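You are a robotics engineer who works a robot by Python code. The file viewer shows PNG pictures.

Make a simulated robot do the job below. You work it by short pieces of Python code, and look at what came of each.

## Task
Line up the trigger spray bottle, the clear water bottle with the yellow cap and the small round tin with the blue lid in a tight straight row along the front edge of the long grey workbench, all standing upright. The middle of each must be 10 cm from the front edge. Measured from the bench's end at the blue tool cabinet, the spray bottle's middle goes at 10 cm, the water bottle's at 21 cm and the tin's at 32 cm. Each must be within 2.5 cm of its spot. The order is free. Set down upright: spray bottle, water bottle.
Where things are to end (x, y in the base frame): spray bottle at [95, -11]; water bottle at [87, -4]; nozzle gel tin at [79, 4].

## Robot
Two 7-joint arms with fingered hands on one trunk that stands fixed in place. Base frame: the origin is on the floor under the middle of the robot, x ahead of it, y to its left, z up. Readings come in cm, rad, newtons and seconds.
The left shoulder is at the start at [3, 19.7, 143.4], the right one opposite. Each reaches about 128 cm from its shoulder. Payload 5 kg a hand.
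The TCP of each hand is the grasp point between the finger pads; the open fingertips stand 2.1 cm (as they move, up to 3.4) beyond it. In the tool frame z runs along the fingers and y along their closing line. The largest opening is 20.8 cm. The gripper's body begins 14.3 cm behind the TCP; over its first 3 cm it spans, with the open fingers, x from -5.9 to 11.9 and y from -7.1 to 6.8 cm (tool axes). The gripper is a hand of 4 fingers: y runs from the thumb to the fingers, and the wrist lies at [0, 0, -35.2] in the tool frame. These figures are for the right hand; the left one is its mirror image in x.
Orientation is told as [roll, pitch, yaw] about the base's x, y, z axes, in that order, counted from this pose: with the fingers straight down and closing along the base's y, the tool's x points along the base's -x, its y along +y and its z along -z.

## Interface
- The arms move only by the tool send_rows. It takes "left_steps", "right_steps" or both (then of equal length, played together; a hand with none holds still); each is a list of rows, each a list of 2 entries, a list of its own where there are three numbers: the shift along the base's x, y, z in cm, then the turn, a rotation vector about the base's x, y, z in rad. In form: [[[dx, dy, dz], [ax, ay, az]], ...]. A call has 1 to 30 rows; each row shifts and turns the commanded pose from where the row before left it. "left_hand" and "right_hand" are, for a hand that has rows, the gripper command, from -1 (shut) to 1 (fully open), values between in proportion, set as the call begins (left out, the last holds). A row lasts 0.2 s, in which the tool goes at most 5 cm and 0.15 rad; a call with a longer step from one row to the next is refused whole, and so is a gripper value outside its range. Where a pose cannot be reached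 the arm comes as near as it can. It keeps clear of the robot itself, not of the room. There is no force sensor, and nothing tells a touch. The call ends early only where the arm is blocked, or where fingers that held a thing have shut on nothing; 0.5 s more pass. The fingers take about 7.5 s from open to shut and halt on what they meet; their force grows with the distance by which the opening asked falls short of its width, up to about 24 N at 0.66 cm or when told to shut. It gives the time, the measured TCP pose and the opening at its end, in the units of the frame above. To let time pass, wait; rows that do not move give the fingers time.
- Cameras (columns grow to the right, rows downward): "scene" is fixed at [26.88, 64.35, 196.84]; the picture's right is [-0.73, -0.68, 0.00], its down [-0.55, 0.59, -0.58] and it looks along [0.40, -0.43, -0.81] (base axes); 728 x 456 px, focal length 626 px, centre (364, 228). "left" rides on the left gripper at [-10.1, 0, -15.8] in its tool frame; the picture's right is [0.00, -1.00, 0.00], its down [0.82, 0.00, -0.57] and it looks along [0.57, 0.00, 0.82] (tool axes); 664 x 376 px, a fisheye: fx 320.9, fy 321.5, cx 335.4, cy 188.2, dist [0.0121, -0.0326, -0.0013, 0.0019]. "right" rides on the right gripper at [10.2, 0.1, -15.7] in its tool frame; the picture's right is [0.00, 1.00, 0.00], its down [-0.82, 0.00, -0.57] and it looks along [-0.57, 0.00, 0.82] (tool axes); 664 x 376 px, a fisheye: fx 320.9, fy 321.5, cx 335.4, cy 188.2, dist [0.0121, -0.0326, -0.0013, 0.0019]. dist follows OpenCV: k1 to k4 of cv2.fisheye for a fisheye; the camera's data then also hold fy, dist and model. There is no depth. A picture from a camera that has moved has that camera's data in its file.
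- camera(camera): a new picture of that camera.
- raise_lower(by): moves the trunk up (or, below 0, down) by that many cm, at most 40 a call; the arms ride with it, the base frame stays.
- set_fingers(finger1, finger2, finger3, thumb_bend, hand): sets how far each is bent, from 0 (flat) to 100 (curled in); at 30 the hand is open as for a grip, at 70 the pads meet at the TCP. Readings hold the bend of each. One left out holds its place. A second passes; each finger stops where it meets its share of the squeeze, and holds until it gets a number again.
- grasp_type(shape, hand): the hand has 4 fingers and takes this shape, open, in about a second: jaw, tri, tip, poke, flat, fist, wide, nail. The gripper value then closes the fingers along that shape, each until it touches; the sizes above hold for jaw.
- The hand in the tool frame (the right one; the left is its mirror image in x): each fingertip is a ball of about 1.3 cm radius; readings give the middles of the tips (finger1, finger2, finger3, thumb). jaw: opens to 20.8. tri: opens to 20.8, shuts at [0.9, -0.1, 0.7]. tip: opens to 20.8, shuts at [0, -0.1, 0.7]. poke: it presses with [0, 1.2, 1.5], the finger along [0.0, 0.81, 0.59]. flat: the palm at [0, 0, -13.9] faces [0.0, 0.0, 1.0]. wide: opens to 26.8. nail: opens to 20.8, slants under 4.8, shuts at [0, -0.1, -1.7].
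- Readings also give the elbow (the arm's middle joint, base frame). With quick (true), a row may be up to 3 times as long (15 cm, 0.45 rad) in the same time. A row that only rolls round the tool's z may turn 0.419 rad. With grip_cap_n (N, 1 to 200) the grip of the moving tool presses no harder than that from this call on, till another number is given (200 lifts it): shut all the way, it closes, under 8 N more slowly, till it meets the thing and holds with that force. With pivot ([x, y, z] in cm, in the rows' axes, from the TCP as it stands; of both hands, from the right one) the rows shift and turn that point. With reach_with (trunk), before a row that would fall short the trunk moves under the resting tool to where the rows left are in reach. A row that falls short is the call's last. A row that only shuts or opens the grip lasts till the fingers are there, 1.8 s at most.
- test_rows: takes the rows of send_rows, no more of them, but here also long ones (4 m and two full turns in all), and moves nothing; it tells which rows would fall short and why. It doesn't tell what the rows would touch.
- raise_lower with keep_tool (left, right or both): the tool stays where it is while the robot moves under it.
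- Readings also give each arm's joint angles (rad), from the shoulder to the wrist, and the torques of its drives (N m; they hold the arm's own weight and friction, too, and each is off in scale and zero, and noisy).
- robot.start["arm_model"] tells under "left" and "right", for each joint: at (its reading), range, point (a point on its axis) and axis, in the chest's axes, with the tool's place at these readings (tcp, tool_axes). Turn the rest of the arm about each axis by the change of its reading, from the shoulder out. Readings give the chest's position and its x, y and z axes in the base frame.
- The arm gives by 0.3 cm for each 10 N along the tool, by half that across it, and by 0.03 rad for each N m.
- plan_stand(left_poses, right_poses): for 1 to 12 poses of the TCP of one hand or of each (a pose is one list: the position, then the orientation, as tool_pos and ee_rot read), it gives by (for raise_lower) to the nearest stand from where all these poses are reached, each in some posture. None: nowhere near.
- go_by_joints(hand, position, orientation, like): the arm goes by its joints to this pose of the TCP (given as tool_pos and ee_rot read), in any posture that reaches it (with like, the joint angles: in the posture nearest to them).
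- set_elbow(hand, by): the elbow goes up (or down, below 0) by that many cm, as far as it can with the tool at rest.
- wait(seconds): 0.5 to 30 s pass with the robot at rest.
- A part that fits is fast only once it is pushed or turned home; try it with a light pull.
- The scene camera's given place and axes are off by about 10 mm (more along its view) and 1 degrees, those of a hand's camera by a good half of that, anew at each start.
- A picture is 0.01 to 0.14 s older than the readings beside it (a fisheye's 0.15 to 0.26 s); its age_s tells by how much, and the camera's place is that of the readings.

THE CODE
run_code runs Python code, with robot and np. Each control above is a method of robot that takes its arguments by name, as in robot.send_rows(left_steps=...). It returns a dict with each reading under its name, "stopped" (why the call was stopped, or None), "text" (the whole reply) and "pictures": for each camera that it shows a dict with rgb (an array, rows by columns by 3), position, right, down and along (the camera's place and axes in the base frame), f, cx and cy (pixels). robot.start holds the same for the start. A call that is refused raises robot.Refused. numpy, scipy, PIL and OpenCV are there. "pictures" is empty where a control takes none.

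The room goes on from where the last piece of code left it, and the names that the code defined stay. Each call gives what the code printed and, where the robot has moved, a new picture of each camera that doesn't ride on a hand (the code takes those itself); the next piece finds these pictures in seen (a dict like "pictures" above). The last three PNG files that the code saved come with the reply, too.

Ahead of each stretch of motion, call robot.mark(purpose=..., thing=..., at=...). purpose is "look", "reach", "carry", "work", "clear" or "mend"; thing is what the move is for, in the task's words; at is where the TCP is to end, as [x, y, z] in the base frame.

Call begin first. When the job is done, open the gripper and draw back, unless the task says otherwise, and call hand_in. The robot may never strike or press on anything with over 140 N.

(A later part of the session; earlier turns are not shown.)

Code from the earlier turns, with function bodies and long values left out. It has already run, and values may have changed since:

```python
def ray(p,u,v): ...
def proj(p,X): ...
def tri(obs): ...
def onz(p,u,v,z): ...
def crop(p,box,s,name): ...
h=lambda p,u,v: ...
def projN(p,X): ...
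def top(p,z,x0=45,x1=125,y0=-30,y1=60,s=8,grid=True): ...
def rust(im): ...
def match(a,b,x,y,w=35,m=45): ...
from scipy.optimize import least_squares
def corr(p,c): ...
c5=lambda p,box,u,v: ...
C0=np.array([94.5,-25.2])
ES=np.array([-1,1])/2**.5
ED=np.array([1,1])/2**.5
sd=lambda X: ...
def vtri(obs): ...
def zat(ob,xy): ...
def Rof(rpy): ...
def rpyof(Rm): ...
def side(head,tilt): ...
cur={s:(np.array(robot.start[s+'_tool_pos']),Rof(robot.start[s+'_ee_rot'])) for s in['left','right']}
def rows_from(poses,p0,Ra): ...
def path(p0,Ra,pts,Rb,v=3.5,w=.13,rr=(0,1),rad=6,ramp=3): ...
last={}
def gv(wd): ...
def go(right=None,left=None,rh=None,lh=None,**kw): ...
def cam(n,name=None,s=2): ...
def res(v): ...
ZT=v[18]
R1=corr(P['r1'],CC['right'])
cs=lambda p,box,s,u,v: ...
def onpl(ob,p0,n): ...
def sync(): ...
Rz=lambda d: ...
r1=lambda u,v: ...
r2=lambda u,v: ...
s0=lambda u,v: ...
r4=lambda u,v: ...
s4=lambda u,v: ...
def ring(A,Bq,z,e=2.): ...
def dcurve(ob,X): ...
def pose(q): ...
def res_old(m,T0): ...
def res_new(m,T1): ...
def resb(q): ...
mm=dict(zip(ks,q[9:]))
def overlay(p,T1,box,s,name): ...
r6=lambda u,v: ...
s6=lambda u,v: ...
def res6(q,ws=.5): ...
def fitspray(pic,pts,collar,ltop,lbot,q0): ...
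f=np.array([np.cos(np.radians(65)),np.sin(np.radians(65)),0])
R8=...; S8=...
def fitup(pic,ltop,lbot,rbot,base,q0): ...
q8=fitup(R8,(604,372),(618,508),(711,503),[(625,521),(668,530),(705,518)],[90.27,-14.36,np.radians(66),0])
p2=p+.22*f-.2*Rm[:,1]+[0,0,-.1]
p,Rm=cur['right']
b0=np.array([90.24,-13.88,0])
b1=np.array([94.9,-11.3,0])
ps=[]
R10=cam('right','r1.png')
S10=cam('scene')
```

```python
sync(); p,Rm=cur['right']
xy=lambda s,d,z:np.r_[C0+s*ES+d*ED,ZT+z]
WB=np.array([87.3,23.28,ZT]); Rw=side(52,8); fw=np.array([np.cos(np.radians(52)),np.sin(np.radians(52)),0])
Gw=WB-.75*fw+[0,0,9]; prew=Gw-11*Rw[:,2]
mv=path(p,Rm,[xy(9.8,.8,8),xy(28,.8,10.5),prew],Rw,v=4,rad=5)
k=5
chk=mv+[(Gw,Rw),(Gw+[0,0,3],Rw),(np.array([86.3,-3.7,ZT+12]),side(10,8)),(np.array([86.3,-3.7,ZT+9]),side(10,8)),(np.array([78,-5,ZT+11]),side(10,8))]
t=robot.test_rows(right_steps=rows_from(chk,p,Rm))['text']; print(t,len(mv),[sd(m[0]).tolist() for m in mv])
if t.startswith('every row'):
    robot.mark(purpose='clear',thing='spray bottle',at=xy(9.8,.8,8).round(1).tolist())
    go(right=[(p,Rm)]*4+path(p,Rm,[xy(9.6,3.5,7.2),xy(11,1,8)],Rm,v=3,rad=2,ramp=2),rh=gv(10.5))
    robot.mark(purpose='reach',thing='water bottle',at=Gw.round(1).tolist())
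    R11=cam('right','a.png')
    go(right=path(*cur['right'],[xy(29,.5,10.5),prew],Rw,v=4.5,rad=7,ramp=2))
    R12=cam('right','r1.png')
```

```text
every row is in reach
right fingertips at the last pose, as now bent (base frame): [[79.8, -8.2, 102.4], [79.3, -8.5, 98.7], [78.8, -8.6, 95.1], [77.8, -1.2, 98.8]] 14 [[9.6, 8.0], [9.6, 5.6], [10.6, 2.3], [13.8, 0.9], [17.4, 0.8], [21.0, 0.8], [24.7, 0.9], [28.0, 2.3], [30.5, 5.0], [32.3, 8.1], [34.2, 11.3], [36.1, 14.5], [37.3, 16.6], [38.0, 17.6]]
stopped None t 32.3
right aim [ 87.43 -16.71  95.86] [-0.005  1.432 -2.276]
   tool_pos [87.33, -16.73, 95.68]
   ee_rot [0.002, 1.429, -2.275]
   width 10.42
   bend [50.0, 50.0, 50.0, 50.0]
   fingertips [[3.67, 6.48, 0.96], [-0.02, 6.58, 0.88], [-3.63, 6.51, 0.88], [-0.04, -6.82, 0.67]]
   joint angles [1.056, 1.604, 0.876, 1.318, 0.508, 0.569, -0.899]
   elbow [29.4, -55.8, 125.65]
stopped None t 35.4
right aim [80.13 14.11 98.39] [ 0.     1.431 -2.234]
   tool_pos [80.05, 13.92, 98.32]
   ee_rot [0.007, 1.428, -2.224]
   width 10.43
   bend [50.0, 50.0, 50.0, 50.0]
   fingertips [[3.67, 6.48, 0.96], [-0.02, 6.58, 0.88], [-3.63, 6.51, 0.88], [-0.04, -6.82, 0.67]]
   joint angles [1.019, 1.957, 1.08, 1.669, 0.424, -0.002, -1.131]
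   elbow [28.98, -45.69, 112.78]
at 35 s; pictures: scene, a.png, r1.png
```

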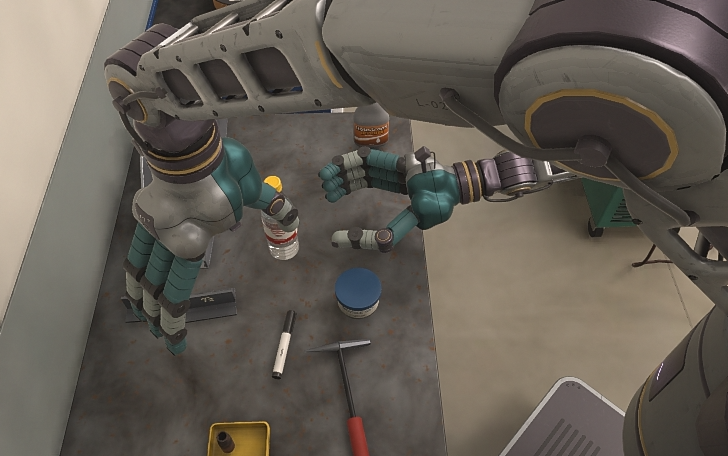

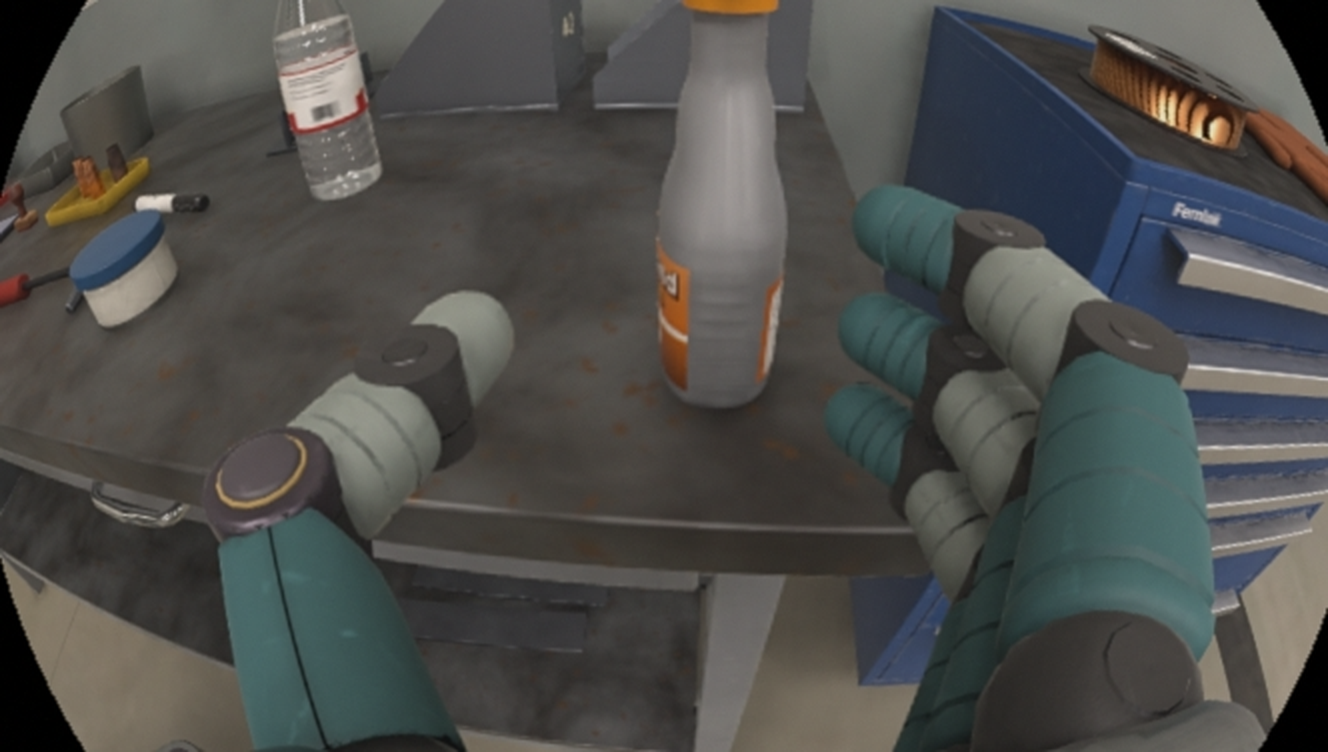

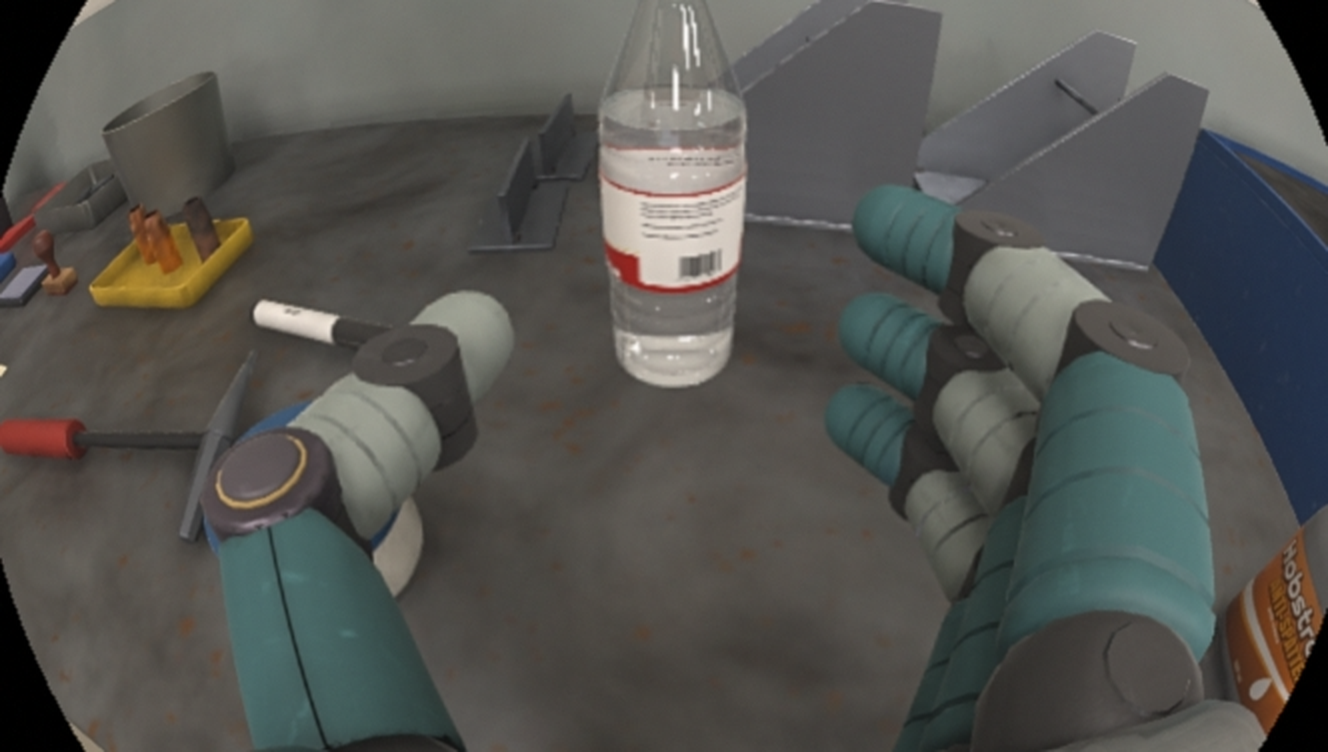

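```python
q11=fitup(R11,(690,269),(687,390),(758,380),[(690,403),(718,408),(745,402)],[95,-11.3,np.radians(50),0]); print(sd(q11))
def cylres(q,obs):
    r=[]
    for ob in obs:
        o,d=ray(*ob); n=np.array([-d[1],d[0]]);n/=np.linalg.norm(n); r.append(abs(n@(q[:2]-o[:2]))-q[2])
    return r
obs=[h(R12,600,185),h(R12,746,185),h(R12,606,255),h(R12,741,255),h(R11,279,75),h(R11,359,55),h(R11,289,122),h(R11,368,103),h(R10,204,97),h(R10,291,68),h(R10,218,155),h(R10,302,120),h(R1,277,172),h(R1,368,122),h(R1,303,216),h(R1,386,167),h(R8,381,25),h(R8,464,15),h(R8,388,72),h(R8,468,55)]
so=least_squares(cylres,[87.3,23.3,3.15],args=(obs,)); print(so.x,so.fun.round(2))
print(onz(*h(R12,673,388),ZT))
```

```text
[ 9.456e+01 -1.150e+01  8.900e-01  7.000e-02] 1.8233444543867623
[9.6 9.7]
[87.24996064 23.12888671  3.21390974] [-0.08  0.1  -0.12  0.09  0.45 -0.45  0.56 -0.49 -0.2   0.17 -0.02  0.08
 -0.07  0.12 -0.13  0.09 -0.25  0.2  -0.17  0.12]
[85.76 21.12 87.86]
at 35 s; pictures: none, as the robot has not moved
```

```python
WB=np.array([87.35,23.25,ZT]); Gw=WB-.7*fw+[0,0,8.9]
robot.mark(purpose='reach',thing='water bottle',at=Gw.round(1).tolist())
go(right=path(*cur['right'],[Gw],Rw,v=3,ramp=2),rh=gv(8.4))
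R13=cam('right','r1.png'); S13=cam('scene'); crop(S13,(240,170,400,290),7,'a.png')
```

```text
stopped None t 36.9
right aim [86.92 22.7  96.76] [ 0.     1.431 -2.234]
   tool_pos [86.85, 22.56, 96.92]
   ee_rot [0.01, 1.428, -2.214]
   width 8.37
   bend [54.0, 54.0, 54.0, 54.0]
   fingertips [[3.71, 5.46, 0.88], [0.11, 5.39, 0.88], [-3.72, 5.51, 0.77], [0.01, -5.71, 0.49]]
   joint angles [0.777, 2.037, 1.161, 1.401, 0.417, 0.04, -1.1]
   elbow [35.98, -36.65, 112.63]
at 37 s; pictures: scene, r1.png, a.png
```

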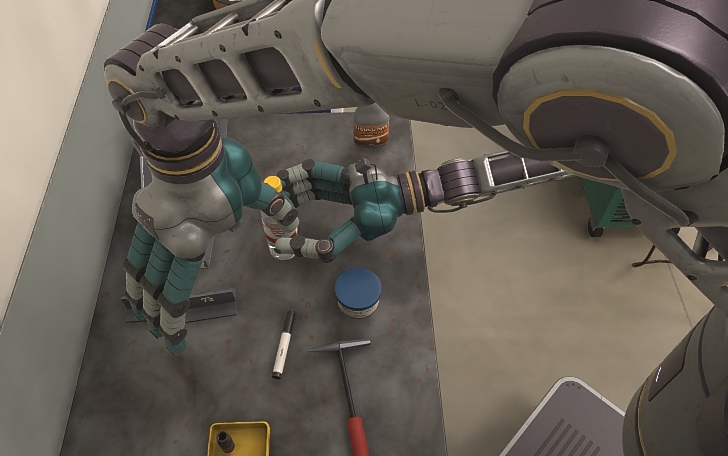

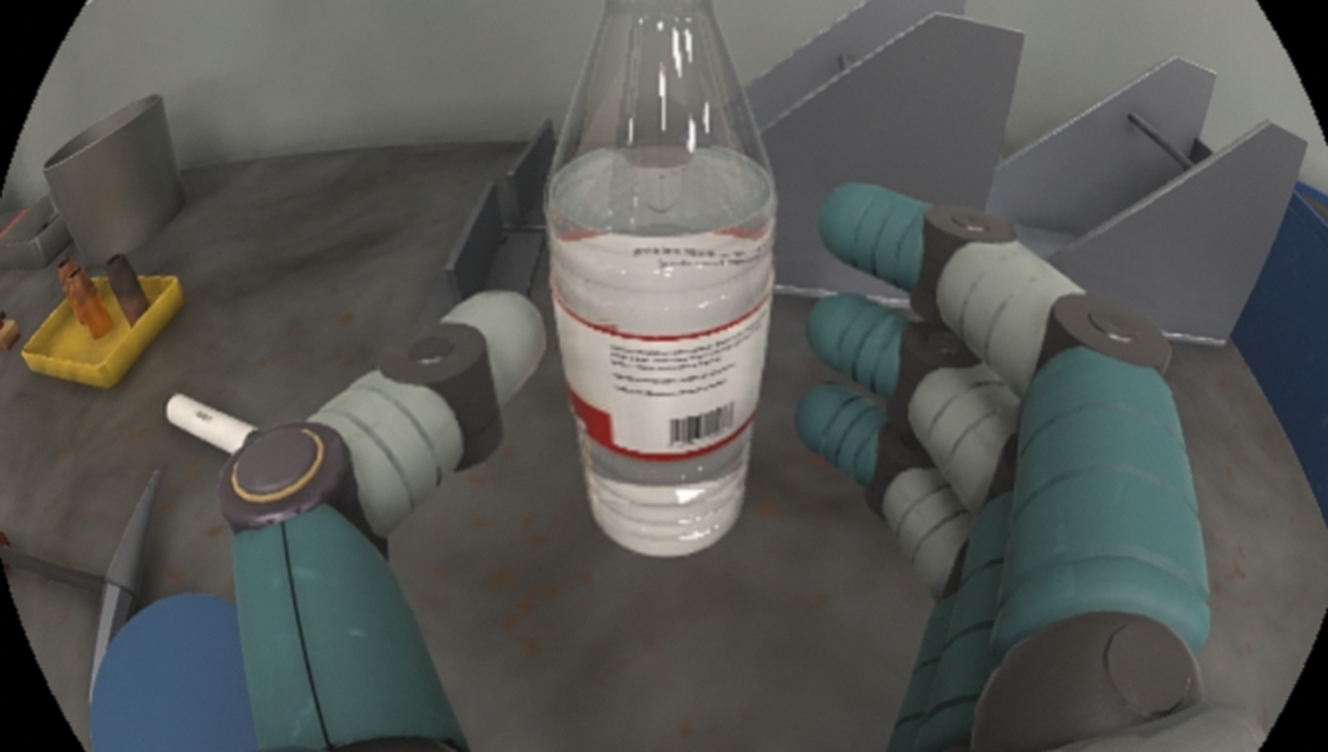

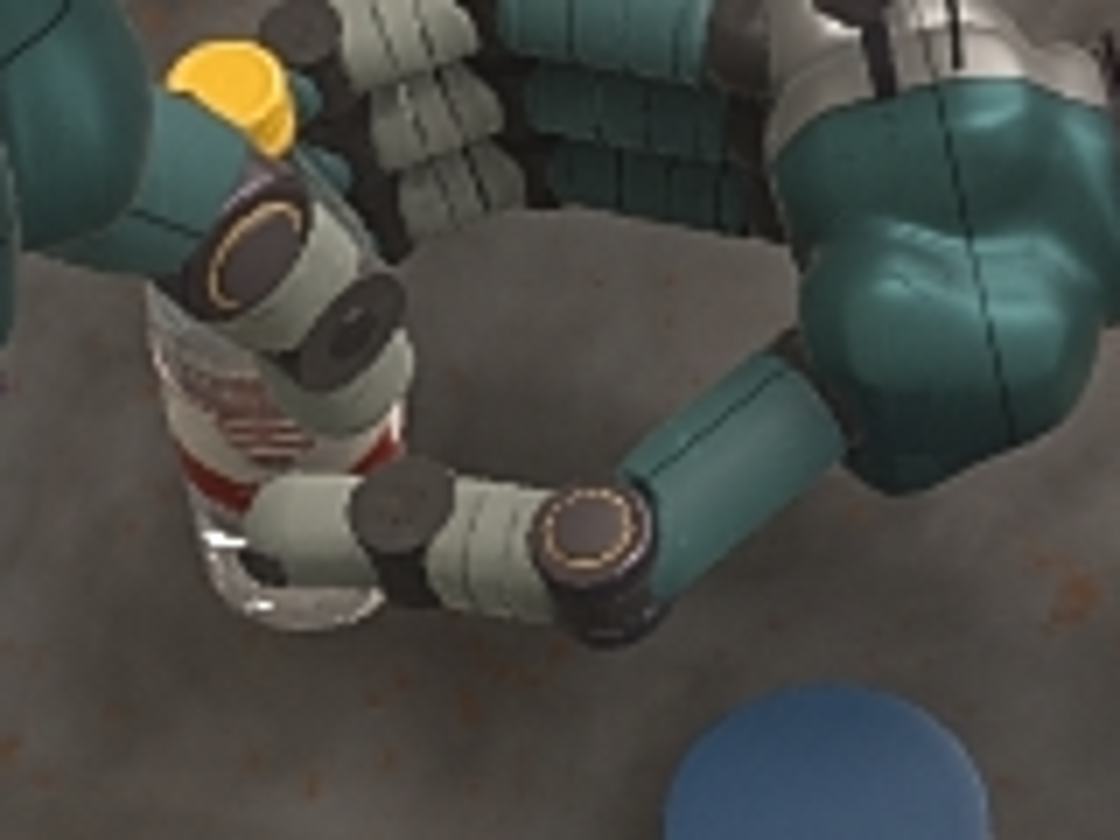

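```python
p,Rm=cur['right']; p2=p-.33*Rm[:,1]+.1*fw
go(right=[(p2,Rm)]*8,rh=gv(5.3),grip_cap_n=18)
R14=cam('right','r1.png')
```

```text
stopped None t 38.5
right aim [86.72 22.98 96.76] [ 0.     1.431 -2.234]
   tool_pos [86.68, 22.76, 96.76]
   ee_rot [0.011, 1.427, -2.219]
   width 5.77
   bend [60.0, 60.0, 59.0, 59.0]
   fingertips [[3.6, 3.98, 0.78], [0.03, 3.96, 0.89], [-3.71, 4.09, 0.75], [0.01, -4.35, 0.48]]
   joint angles [0.78, 2.051, 1.169, 1.407, 0.41, 0.026, -1.108]
   elbow [35.29, -36.3, 112.0]
at 39 s; pictures: scene, r1.png
```

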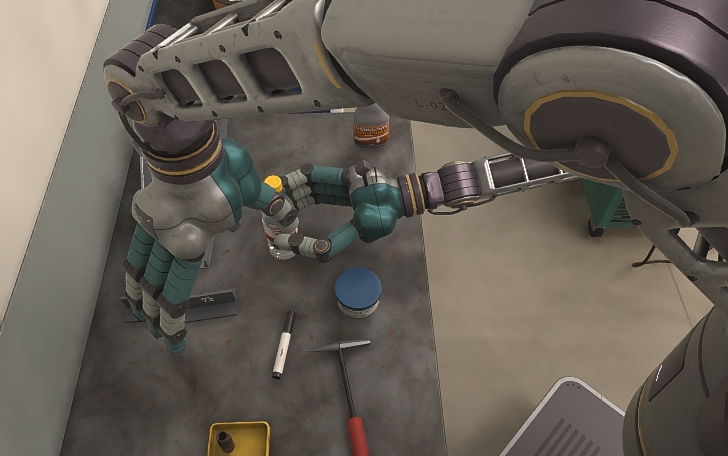

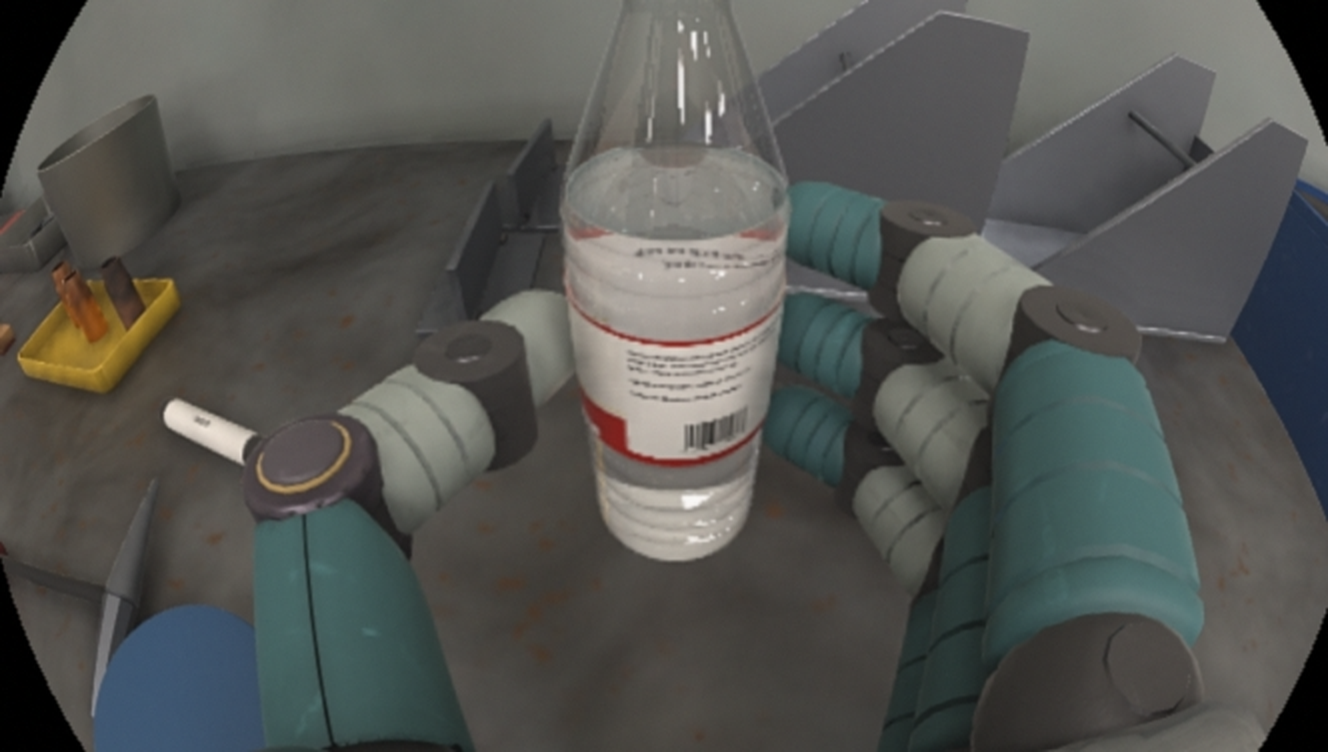

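```python
p,Rm=cur['right']; pm=np.array(last['right_tool_pos']); w0=last['right_width']; zg=p[2]
Q=Rz(-41); tgt=np.r_[86.95,-3.6,zg]-Q@(np.r_[87.2,23.35,zg]-np.r_[pm[:2],zg]); Rp=Q@Rm
ps=path(p,Rm,[p+[0,0,2.8],tgt+[0,0,2.8],tgt+[0,0,1]],Rp,v=2.2,rad=2.5,rr=(.06,.88)); print(len(ps),tgt)
robot.mark(purpose='carry',thing='water bottle',at=tgt.round(1).tolist())
r=go(right=ps[:3]); R15=cam('right','a.png')
if abs(r['right_width']-w0)<.15:
    go(right=ps[3:]); R16=cam('right','r1.png')
```

```text
16 [86.17047619 -3.70412796 96.7555773 ]
stopped None t 40.5
right aim [86.68 20.8  99.55] [ 0.     1.431 -2.306]
   tool_pos [86.62, 20.71, 99.55]
   ee_rot [0.016, 1.424, -2.284]
   width 5.62
   bend [60.0, 60.0, 59.0, 59.0]
   fingertips [[3.6, 3.98, 0.78], [0.03, 3.96, 0.89], [-3.71, 4.09, 0.75], [-0.01, -4.36, 0.58]]
   joint angles [0.841, 2.058, 1.197, 1.524, -0.028, -0.098, -0.695]
   elbow [33.95, -38.29, 111.37]
stopped None t 43.7
right aim [86.17 -3.7  97.76] [ 0.     1.431 -2.95 ]
   tool_pos [86.09, -3.75, 97.79]
   ee_rot [-0.007, 1.425, -2.954]
   width 5.64
   bend [60.0, 60.0, 59.0, 59.0]
   fingertips [[3.6, 3.98, 0.78], [0.03, 3.96, 0.89], [-3.71, 4.09, 0.75], [-0.01, -4.36, 0.58]]
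   joint angles [0.962, 1.833, 0.869, 1.813, -0.665, -0.958, 0.215]
   elbow [31.59, -47.7, 117.1]
at 44 s; pictures: scene, a.png, r1.png
```

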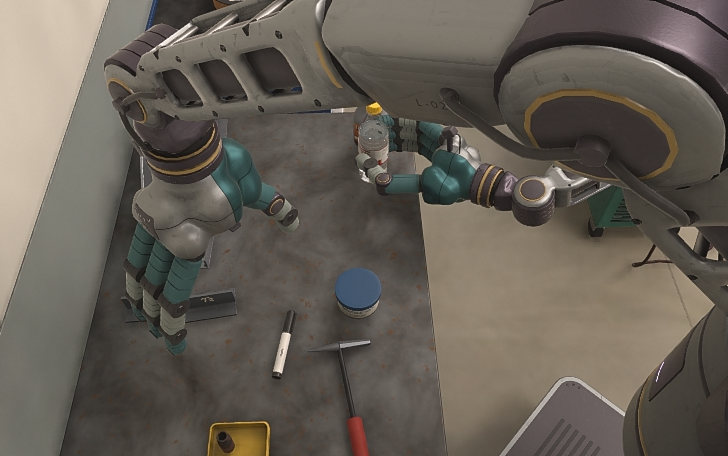

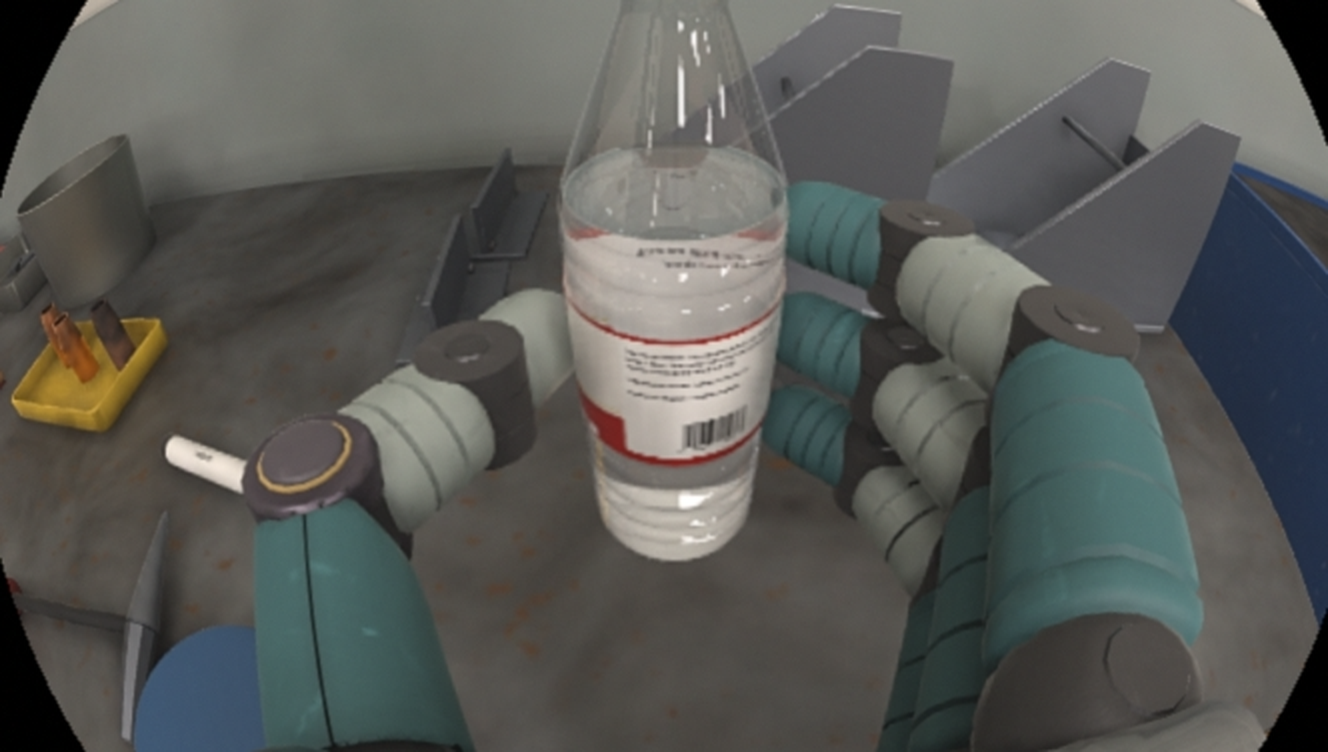

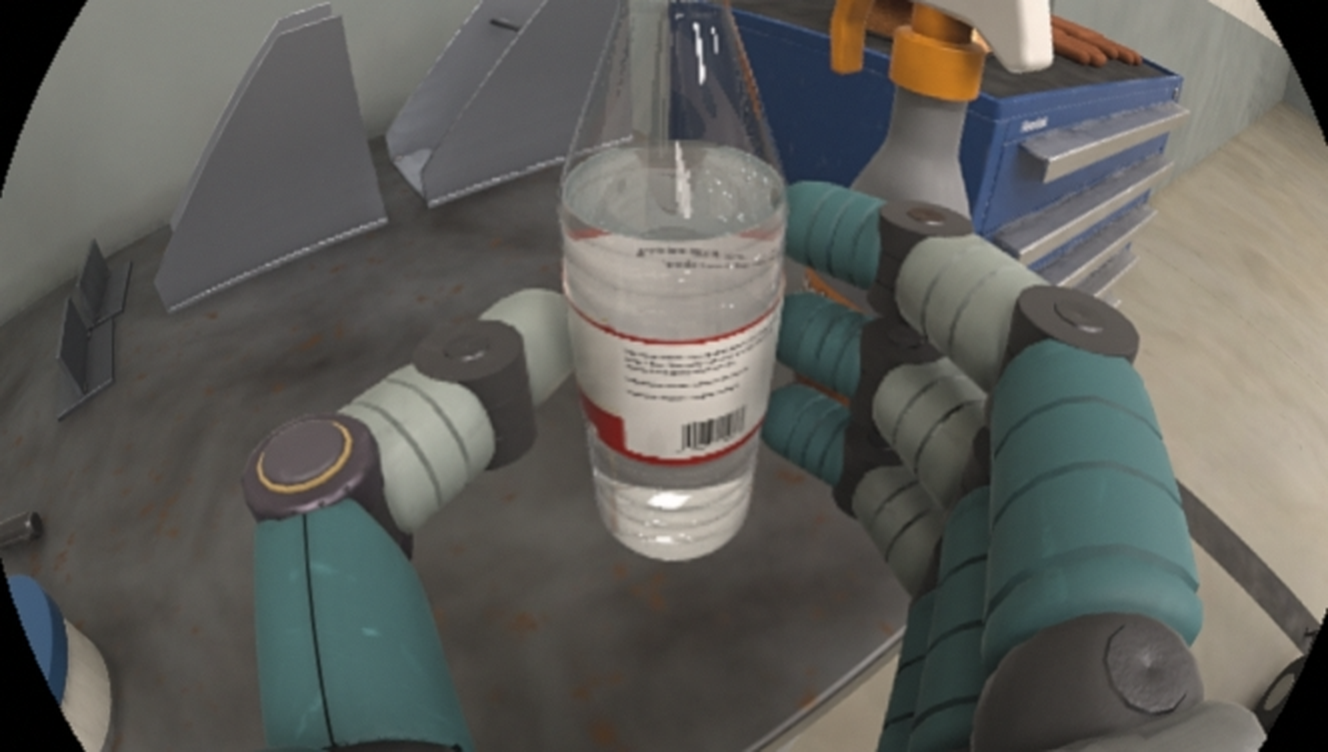

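```python
p,Rm=cur['right']
go(right=[(p+[.05,.03,-.5],Rm),(p+[.05,.03,-.9],Rm),(p+[.05,.03,-1.15],Rm)])
R17=cam('right','r1.png')
p,Rm=cur['right']
TIN=np.array([67.7,21.9,ZT]); Rt=Rof([0,0,-np.pi/4])
HP=np.array([[x,y,z] for x in(-5.5,0,5.5) for y,z in((6,2.1),(9,1.5),(12,-3),(12.5,-7),(8,-14),(6,-22))]+[[x,y,z] for x in(-2,2) for y,z in((-6,2),(-9,1.5),(-12,-6),(-9,-12))]+[[11.9,0,-14.3],[11.9,0,-18],[6,-7,-14],[-6,-7,-14]])
def clear(ps,c,r,ht):
    o=[]
    for p,Rm in ps:
        X=p+HP@Rm.T; dr=np.maximum(np.linalg.norm(X[:,:2]-c[:2],axis=1)-r,0); dz=np.maximum(X[:,2]-ZT-ht,0); o.append(round(float(np.hypot(dr,dz).min()),1))
    return o
back=p-8*Rm[:,2]+[0,0,1]
ps1=path(p,Rm,[back],Rm,v=3,ramp=2)
ps2=path(back,Rm,[[70,-3,104],TIN+[0,0,13]],Rt,v=4,w=.145,rad=8)
print(len(ps2),clear(ps2,np.array([87,-3.6]),3.2,21.5),clear(ps2,TIN,4.4,5))
TT=np.array([79.15,4.2,ZT])
print(robot.test_rows(right_steps=rows_from([ps1[-1]]+ps2+[(TIN+[0,0,3.3],Rt),(TIN+[0,0,6.3],Rt),(TT+[0,0,6.3],Rt),(TT+[0,0,3.3],Rt)],p,Rm))['text'])
```

```text
stopped None t 44.8
right aim [86.22 -3.67 96.61] [ 0.     1.431 -2.95 ]
   tool_pos [86.18, -3.7, 96.8]
   ee_rot [0.012, 1.429, -2.937]
   width 5.64
   bend [60.0, 60.0, 59.0, 59.0]
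   fingertips [[3.6, 3.98, 0.78], [0.03, 3.96, 0.89], [-3.71, 4.09, 0.75], [-0.01, -4.36, 0.58]]
   joint angles [0.923, 1.805, 0.82, 1.789, -0.684, -0.988, 0.291]
   elbow [33.32, -47.55, 118.28]
19 [5.0, 4.7, 4.6, 5.1, 5.1, 5.3, 6.1, 6.4, 6.1, 5.1, 5.7, 7.0, 9.4, 12.6, 16.2, 19.3, 22.3, 22.9, 23.3] [13.2, 13.7, 14.8, 14.7, 14.5, 13.7, 12.8, 11.9, 11.1, 10.5, 9.5, 8.6, 7.9, 7.4, 6.9, 6.6, 6.4, 6.3, 6.1]
every row is in reach
right fingertips at the last pose, as now bent (base frame): [[79.3, 9.5, 90.3], [82.0, 6.9, 90.3], [84.7, 4.4, 90.3], [76.0, 1.0, 90.5]]
at 45 s; pictures: scene, r1.png
```

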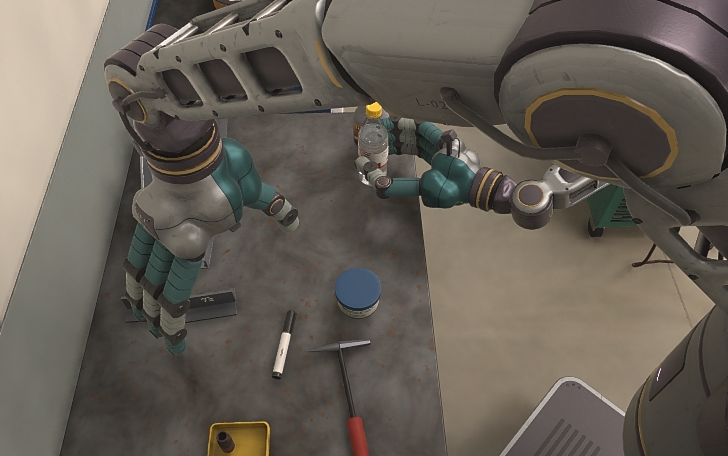

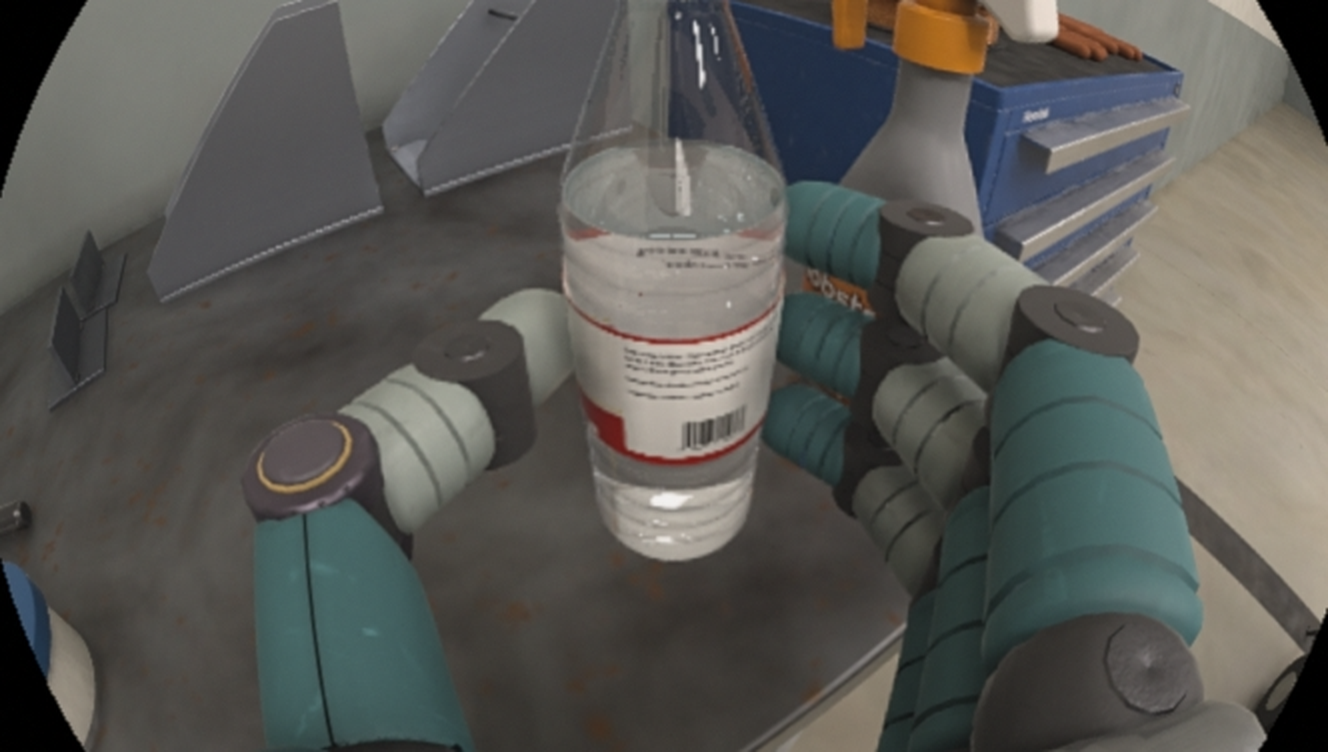

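```python
ps2=path(back,Rm,[[69,-2,102.5],TIN+[0,0,10.5]],Rt,v=4,w=.145,rad=8)
BP=np.r_[HP,[[5.5*np.cos(a),5.5*np.sin(a),z] for a in np.arange(0,6.28,.4) for z in np.arange(-40,-19,2.)]]
LT=np.array([[71.5,32.3,120.6],[71.5,32.2,123],[71.5,32.5,127],[71.5,36,131],[71.5,39,135]])
dl=[round(float(np.linalg.norm((a+BP@b.T)[:,None]-LT[None],axis=2).min()-1.7),1) for a,b in ps2+[(TIN+[0,0,6],Rt),(TIN+[0,0,3.3],Rt)]]
cw,ct=clear(ps2,np.array([87,-3.6]),3.2,21.5),clear(ps2,TIN,4.4,5); print(dl,cw,ct)
if min(dl)>3 and min(cw)>3 and min(ct)>2.5:
    robot.mark(purpose='clear',thing='water bottle',at=back.round(1).tolist())
    go(right=[(p,Rm)]*4+ps1,rh=gv(12.5))
    R18=cam('right','a.png')
    robot.mark(purpose='reach',thing='tin with the blue lid',at=(TIN+[0,0,3.3]).round(1).tolist())
    go(right=ps2)
    R19=cam('right','r1.png')
```

```text
[31.2, 31.4, 32.0, 32.1, 31.9, 31.8, 31.6, 29.2, 26.7, 24.2, 21.7, 19.3, 16.5, 13.9, 11.1, 8.3, 5.5, 3.2, 2.4, 3.9, 3.8] [4.9, 4.7, 4.7, 5.2, 5.3, 5.7, 6.7, 7.0, 6.7, 5.8, 6.2, 7.3, 9.6, 12.8, 15.9, 18.8, 22.0, 22.5, 22.8] [13.2, 13.4, 14.3, 14.0, 13.4, 12.6, 11.7, 10.9, 10.2, 9.3, 8.3, 7.4, 6.6, 5.9, 5.2, 4.7, 4.3, 3.9, 3.8]
at 45 s; pictures: none, as the robot has not moved
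```

```python
Rt=Rof([0,0,np.radians(-33)])
ps2=path(back,Rm,[[69,-2,102.5],TIN+[-.2,-1.3,10]],Rt,v=4,w=.145,rad=8)
dl=[round(float(np.linalg.norm((a+BP@b.T)[:,None]-LT[None],axis=2).min()-1.7),1) for a,b in ps2+[(TIN+[0,0,8],Rt),(TIN+[0,0,6],Rt),(TIN+[0,0,3.3],Rt)]]
cw,ct=clear(ps2,np.array([87,-3.6]),3.2,21.5),clear(ps2,TIN,4.4,5); print(dl,cw,ct)
t=robot.test_rows(right_steps=rows_from([ps1[-1]]+ps2+[(TIN+[0,0,3.3],Rt),(TIN+[0,0,6.3],Rt),(TT+[0,0,6.3],Rt),(TT+[0,0,3.3],Rt)],p,Rm))['text']; print(t)
if min(dl)>3 and min(cw)>3 and min(ct)>2.5 and t.startswith('every row'):
    robot.mark(purpose='clear',thing='water bottle',at=back.round(1).tolist())
    go(right=[(p,Rm)]*4+ps1,rh=gv(12.5))
    R18=cam('right','a.png')
    robot.mark(purpose='reach',thing='tin with the blue lid',at=(TIN+[0,0,3.3]).round(1).tolist())
    go(right=ps2)
    R19=cam('right','r1.png')
```

```text
[31.3, 31.6, 32.2, 32.4, 32.4, 32.5, 32.4, 29.9, 27.6, 25.6, 23.5, 20.8, 18.0, 15.2, 12.9, 11.5, 9.3, 7.2, 5.4, 4.8, 4.0, 4.0, 3.9] [4.9, 4.6, 4.5, 4.9, 5.1, 5.5, 6.3, 6.6, 6.2, 5.4, 5.5, 6.4, 8.3, 11.2, 14.0, 16.5, 19.5, 19.7, 20.3, 20.6] [13.2, 13.4, 14.3, 14.2, 13.7, 13.1, 12.5, 11.9, 11.4, 10.7, 9.7, 8.9, 8.2, 7.5, 6.8, 5.6, 4.7, 3.8, 3.2, 2.9]
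every row is in reach
right fingertips at the last pose, as now bent (base frame): [[78.2, 9.5, 90.3], [81.3, 7.5, 90.3], [84.4, 5.5, 90.3], [76.7, 0.4, 90.5]]
stopped None t 48.3
right aim [78.44 -5.19 98.72] [ 0.     1.431 -2.95 ]
   tool_pos [78.4, -5.24, 98.75]
   ee_rot [0.002, 1.427, -2.948]
   width 12.49
   bend [46.0, 46.0, 46.0, 47.0]
   fingertips [[3.67, 7.52, 0.95], [-0.04, 7.47, 0.85], [-3.64, 7.46, 0.92], [-0.01, -7.75, 0.58]]
   joint angles [1.025, 1.761, 0.752, 1.998, -0.703, -1.091, 0.237]
   elbow [29.46, -51.33, 119.02]
stopped None t 52.8
right aim [67.5  20.6  97.86] [-0.     0.    -0.576]
   tool_pos [67.41, 20.38, 97.84]
   ee_rot [-0.007, -0.002, -0.579]
   width 12.48
   bend [46.0, 46.0, 46.0, 47.0]
   fingertips [[3.67, 7.52, 0.95], [-0.04, 7.47, 0.85], [-3.64, 7.46, 0.92], [-0.01, -7.75, 0.58]]
   joint angles [-0.586, 1.216, -0.147, 1.395, -0.253, 0.73, -0.262]
   elbow [42.04, -0.46, 163.78]
at 53 s; pictures: scene, a.png, r1.png
```

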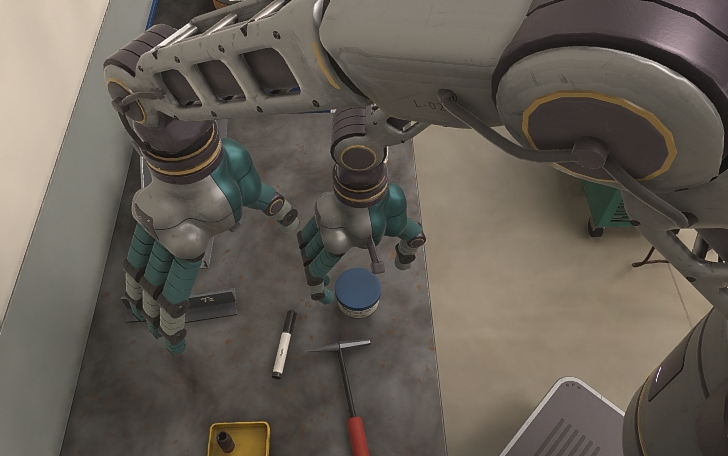

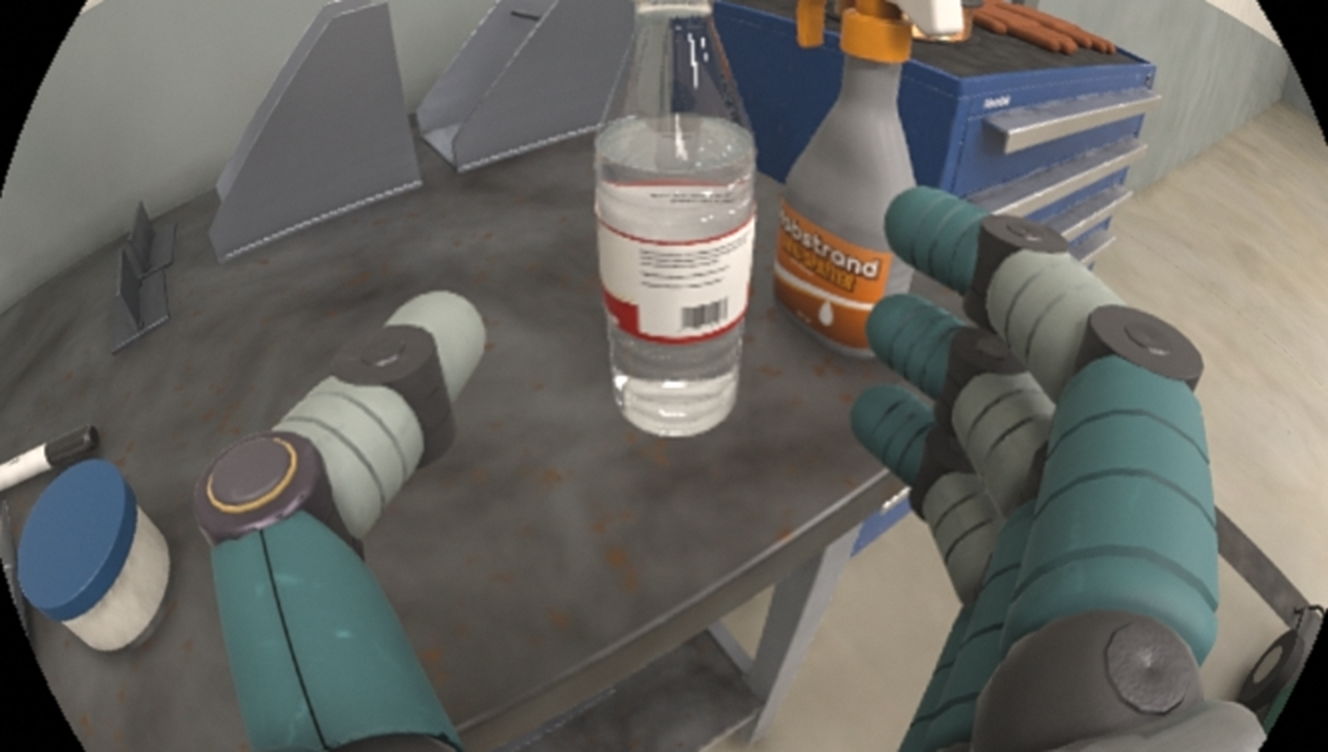

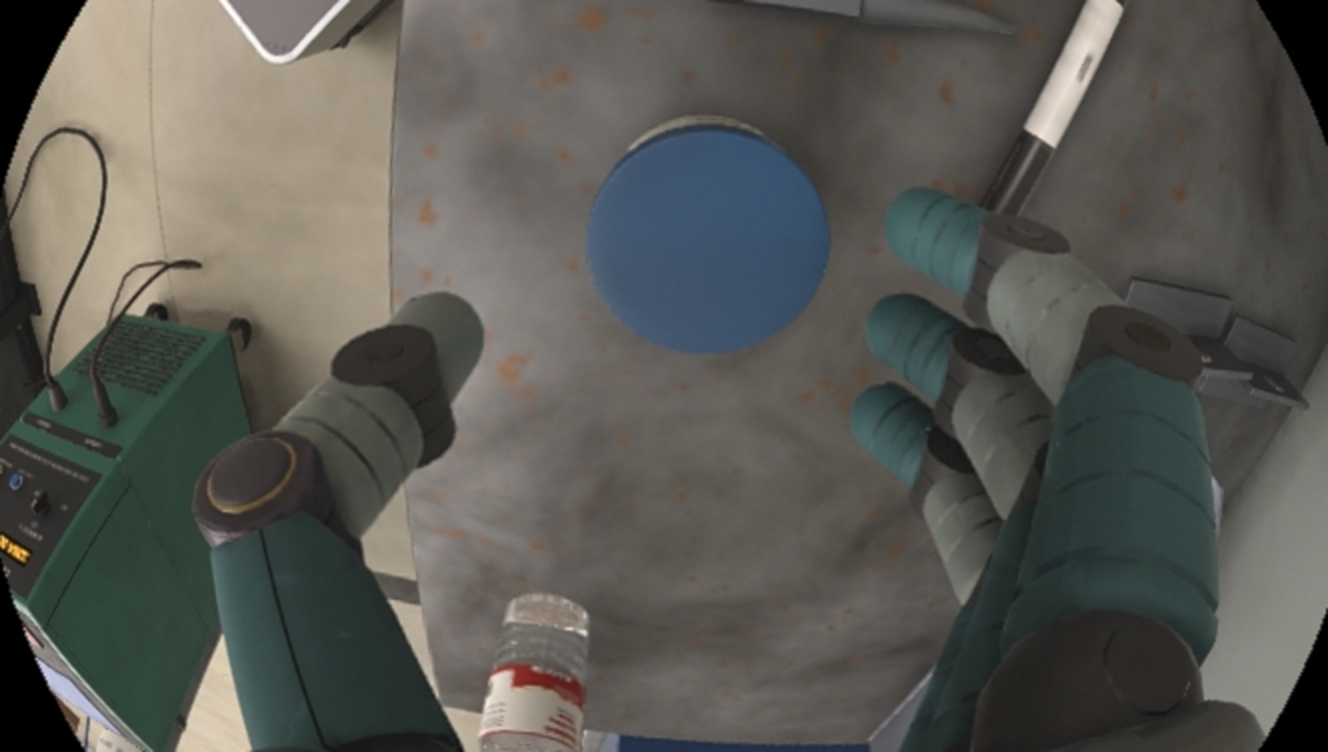

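```python
pts=np.array([onz(*h(R19,*uv),92.6)[:2] for uv in[(587,240),(830,240),(708,354),(622,320),(795,319),(708,135)]])
so=least_squares(lambda q:np.linalg.norm(pts-q[:2],axis=1)-q[2],[67.7,21.9,4.4]); print(so.x,so.fun.round(2))
TIN=np.r_[(so.x[:2]*2+[67.7,21.9])/3,ZT]
if np.linalg.norm(so.x[:2]-[67.7,21.9])<.8:
    Gt=TIN+[0,0,3.2]+.1*Rt[:,1]+[.03,.08,0]
    go(right=path(*cur['right'],[Gt+[0,0,4.6],Gt],Rt,v=2.2,rad=1.5,ramp=2),rh=gv(11.3))
    R20=cam('right','r1.png')
```

```text
[67.90213345 22.14375937  4.41424521] [ 0.06  0.04  0.   -0.04 -0.01 -0.05]
stopped None t 54.3
right aim [67.92 22.23 91.06] [ 0.     0.    -0.576]
   tool_pos [67.99, 22.15, 90.98]
   ee_rot [-0.006, -0.001, -0.58]
   width 11.26
   bend [48.0, 48.0, 48.0, 48.0]
   fingertips [[3.67, 6.88, 0.77], [-0.01, 6.89, 0.9], [-3.68, 6.89, 0.74], [0.01, -7.11, 0.61]]
   joint angles [-0.569, 1.347, -0.145, 1.299, -0.257, 0.691, -0.253]
   elbow [43.39, 1.79, 158.09]
at 54 s; pictures: scene, r1.png
```

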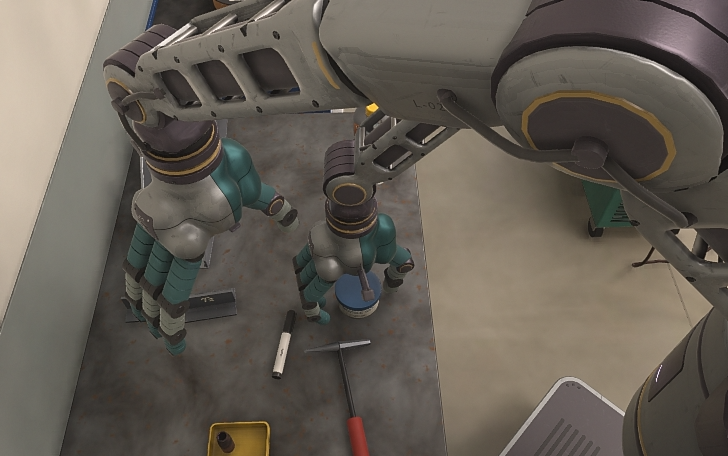

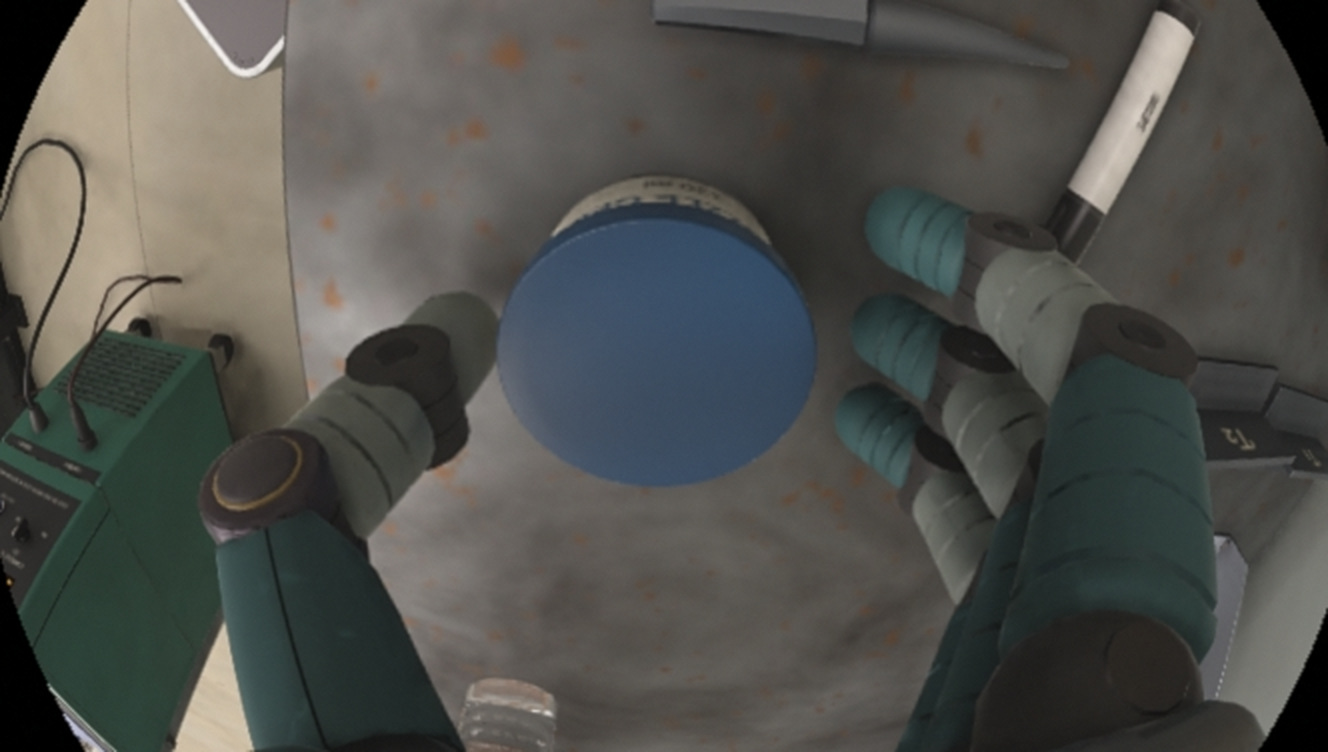

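```python
p,Rm=cur['right']; p2=p-.42*Rm[:,1]
go(right=[(p2,Rm)]*11,rh=gv(5),grip_cap_n=12)
R21=cam('right','r1.png'); S21=cam('scene'); crop(S21,(290,250,430,340),8,'a.png')
```

```text
stopped None t 56.5
right aim [67.69 21.87 91.06] [ 0.     0.    -0.576]
   tool_pos [67.67, 21.8, 91.01]
   ee_rot [-0.002, 0.0, -0.581]
   width 6.83
   bend [59.0, 55.0, 59.0, 56.0]
   fingertips [[3.66, 4.35, 0.8], [0.04, 5.08, 0.93], [-3.76, 4.13, 0.66], [-0.01, -5.01, 0.45]]
   joint angles [-0.569, 1.337, -0.147, 1.321, -0.258, 0.677, -0.251]
   elbow [43.54, 1.61, 158.58]
at 57 s; pictures: scene, r1.png, a.png
```

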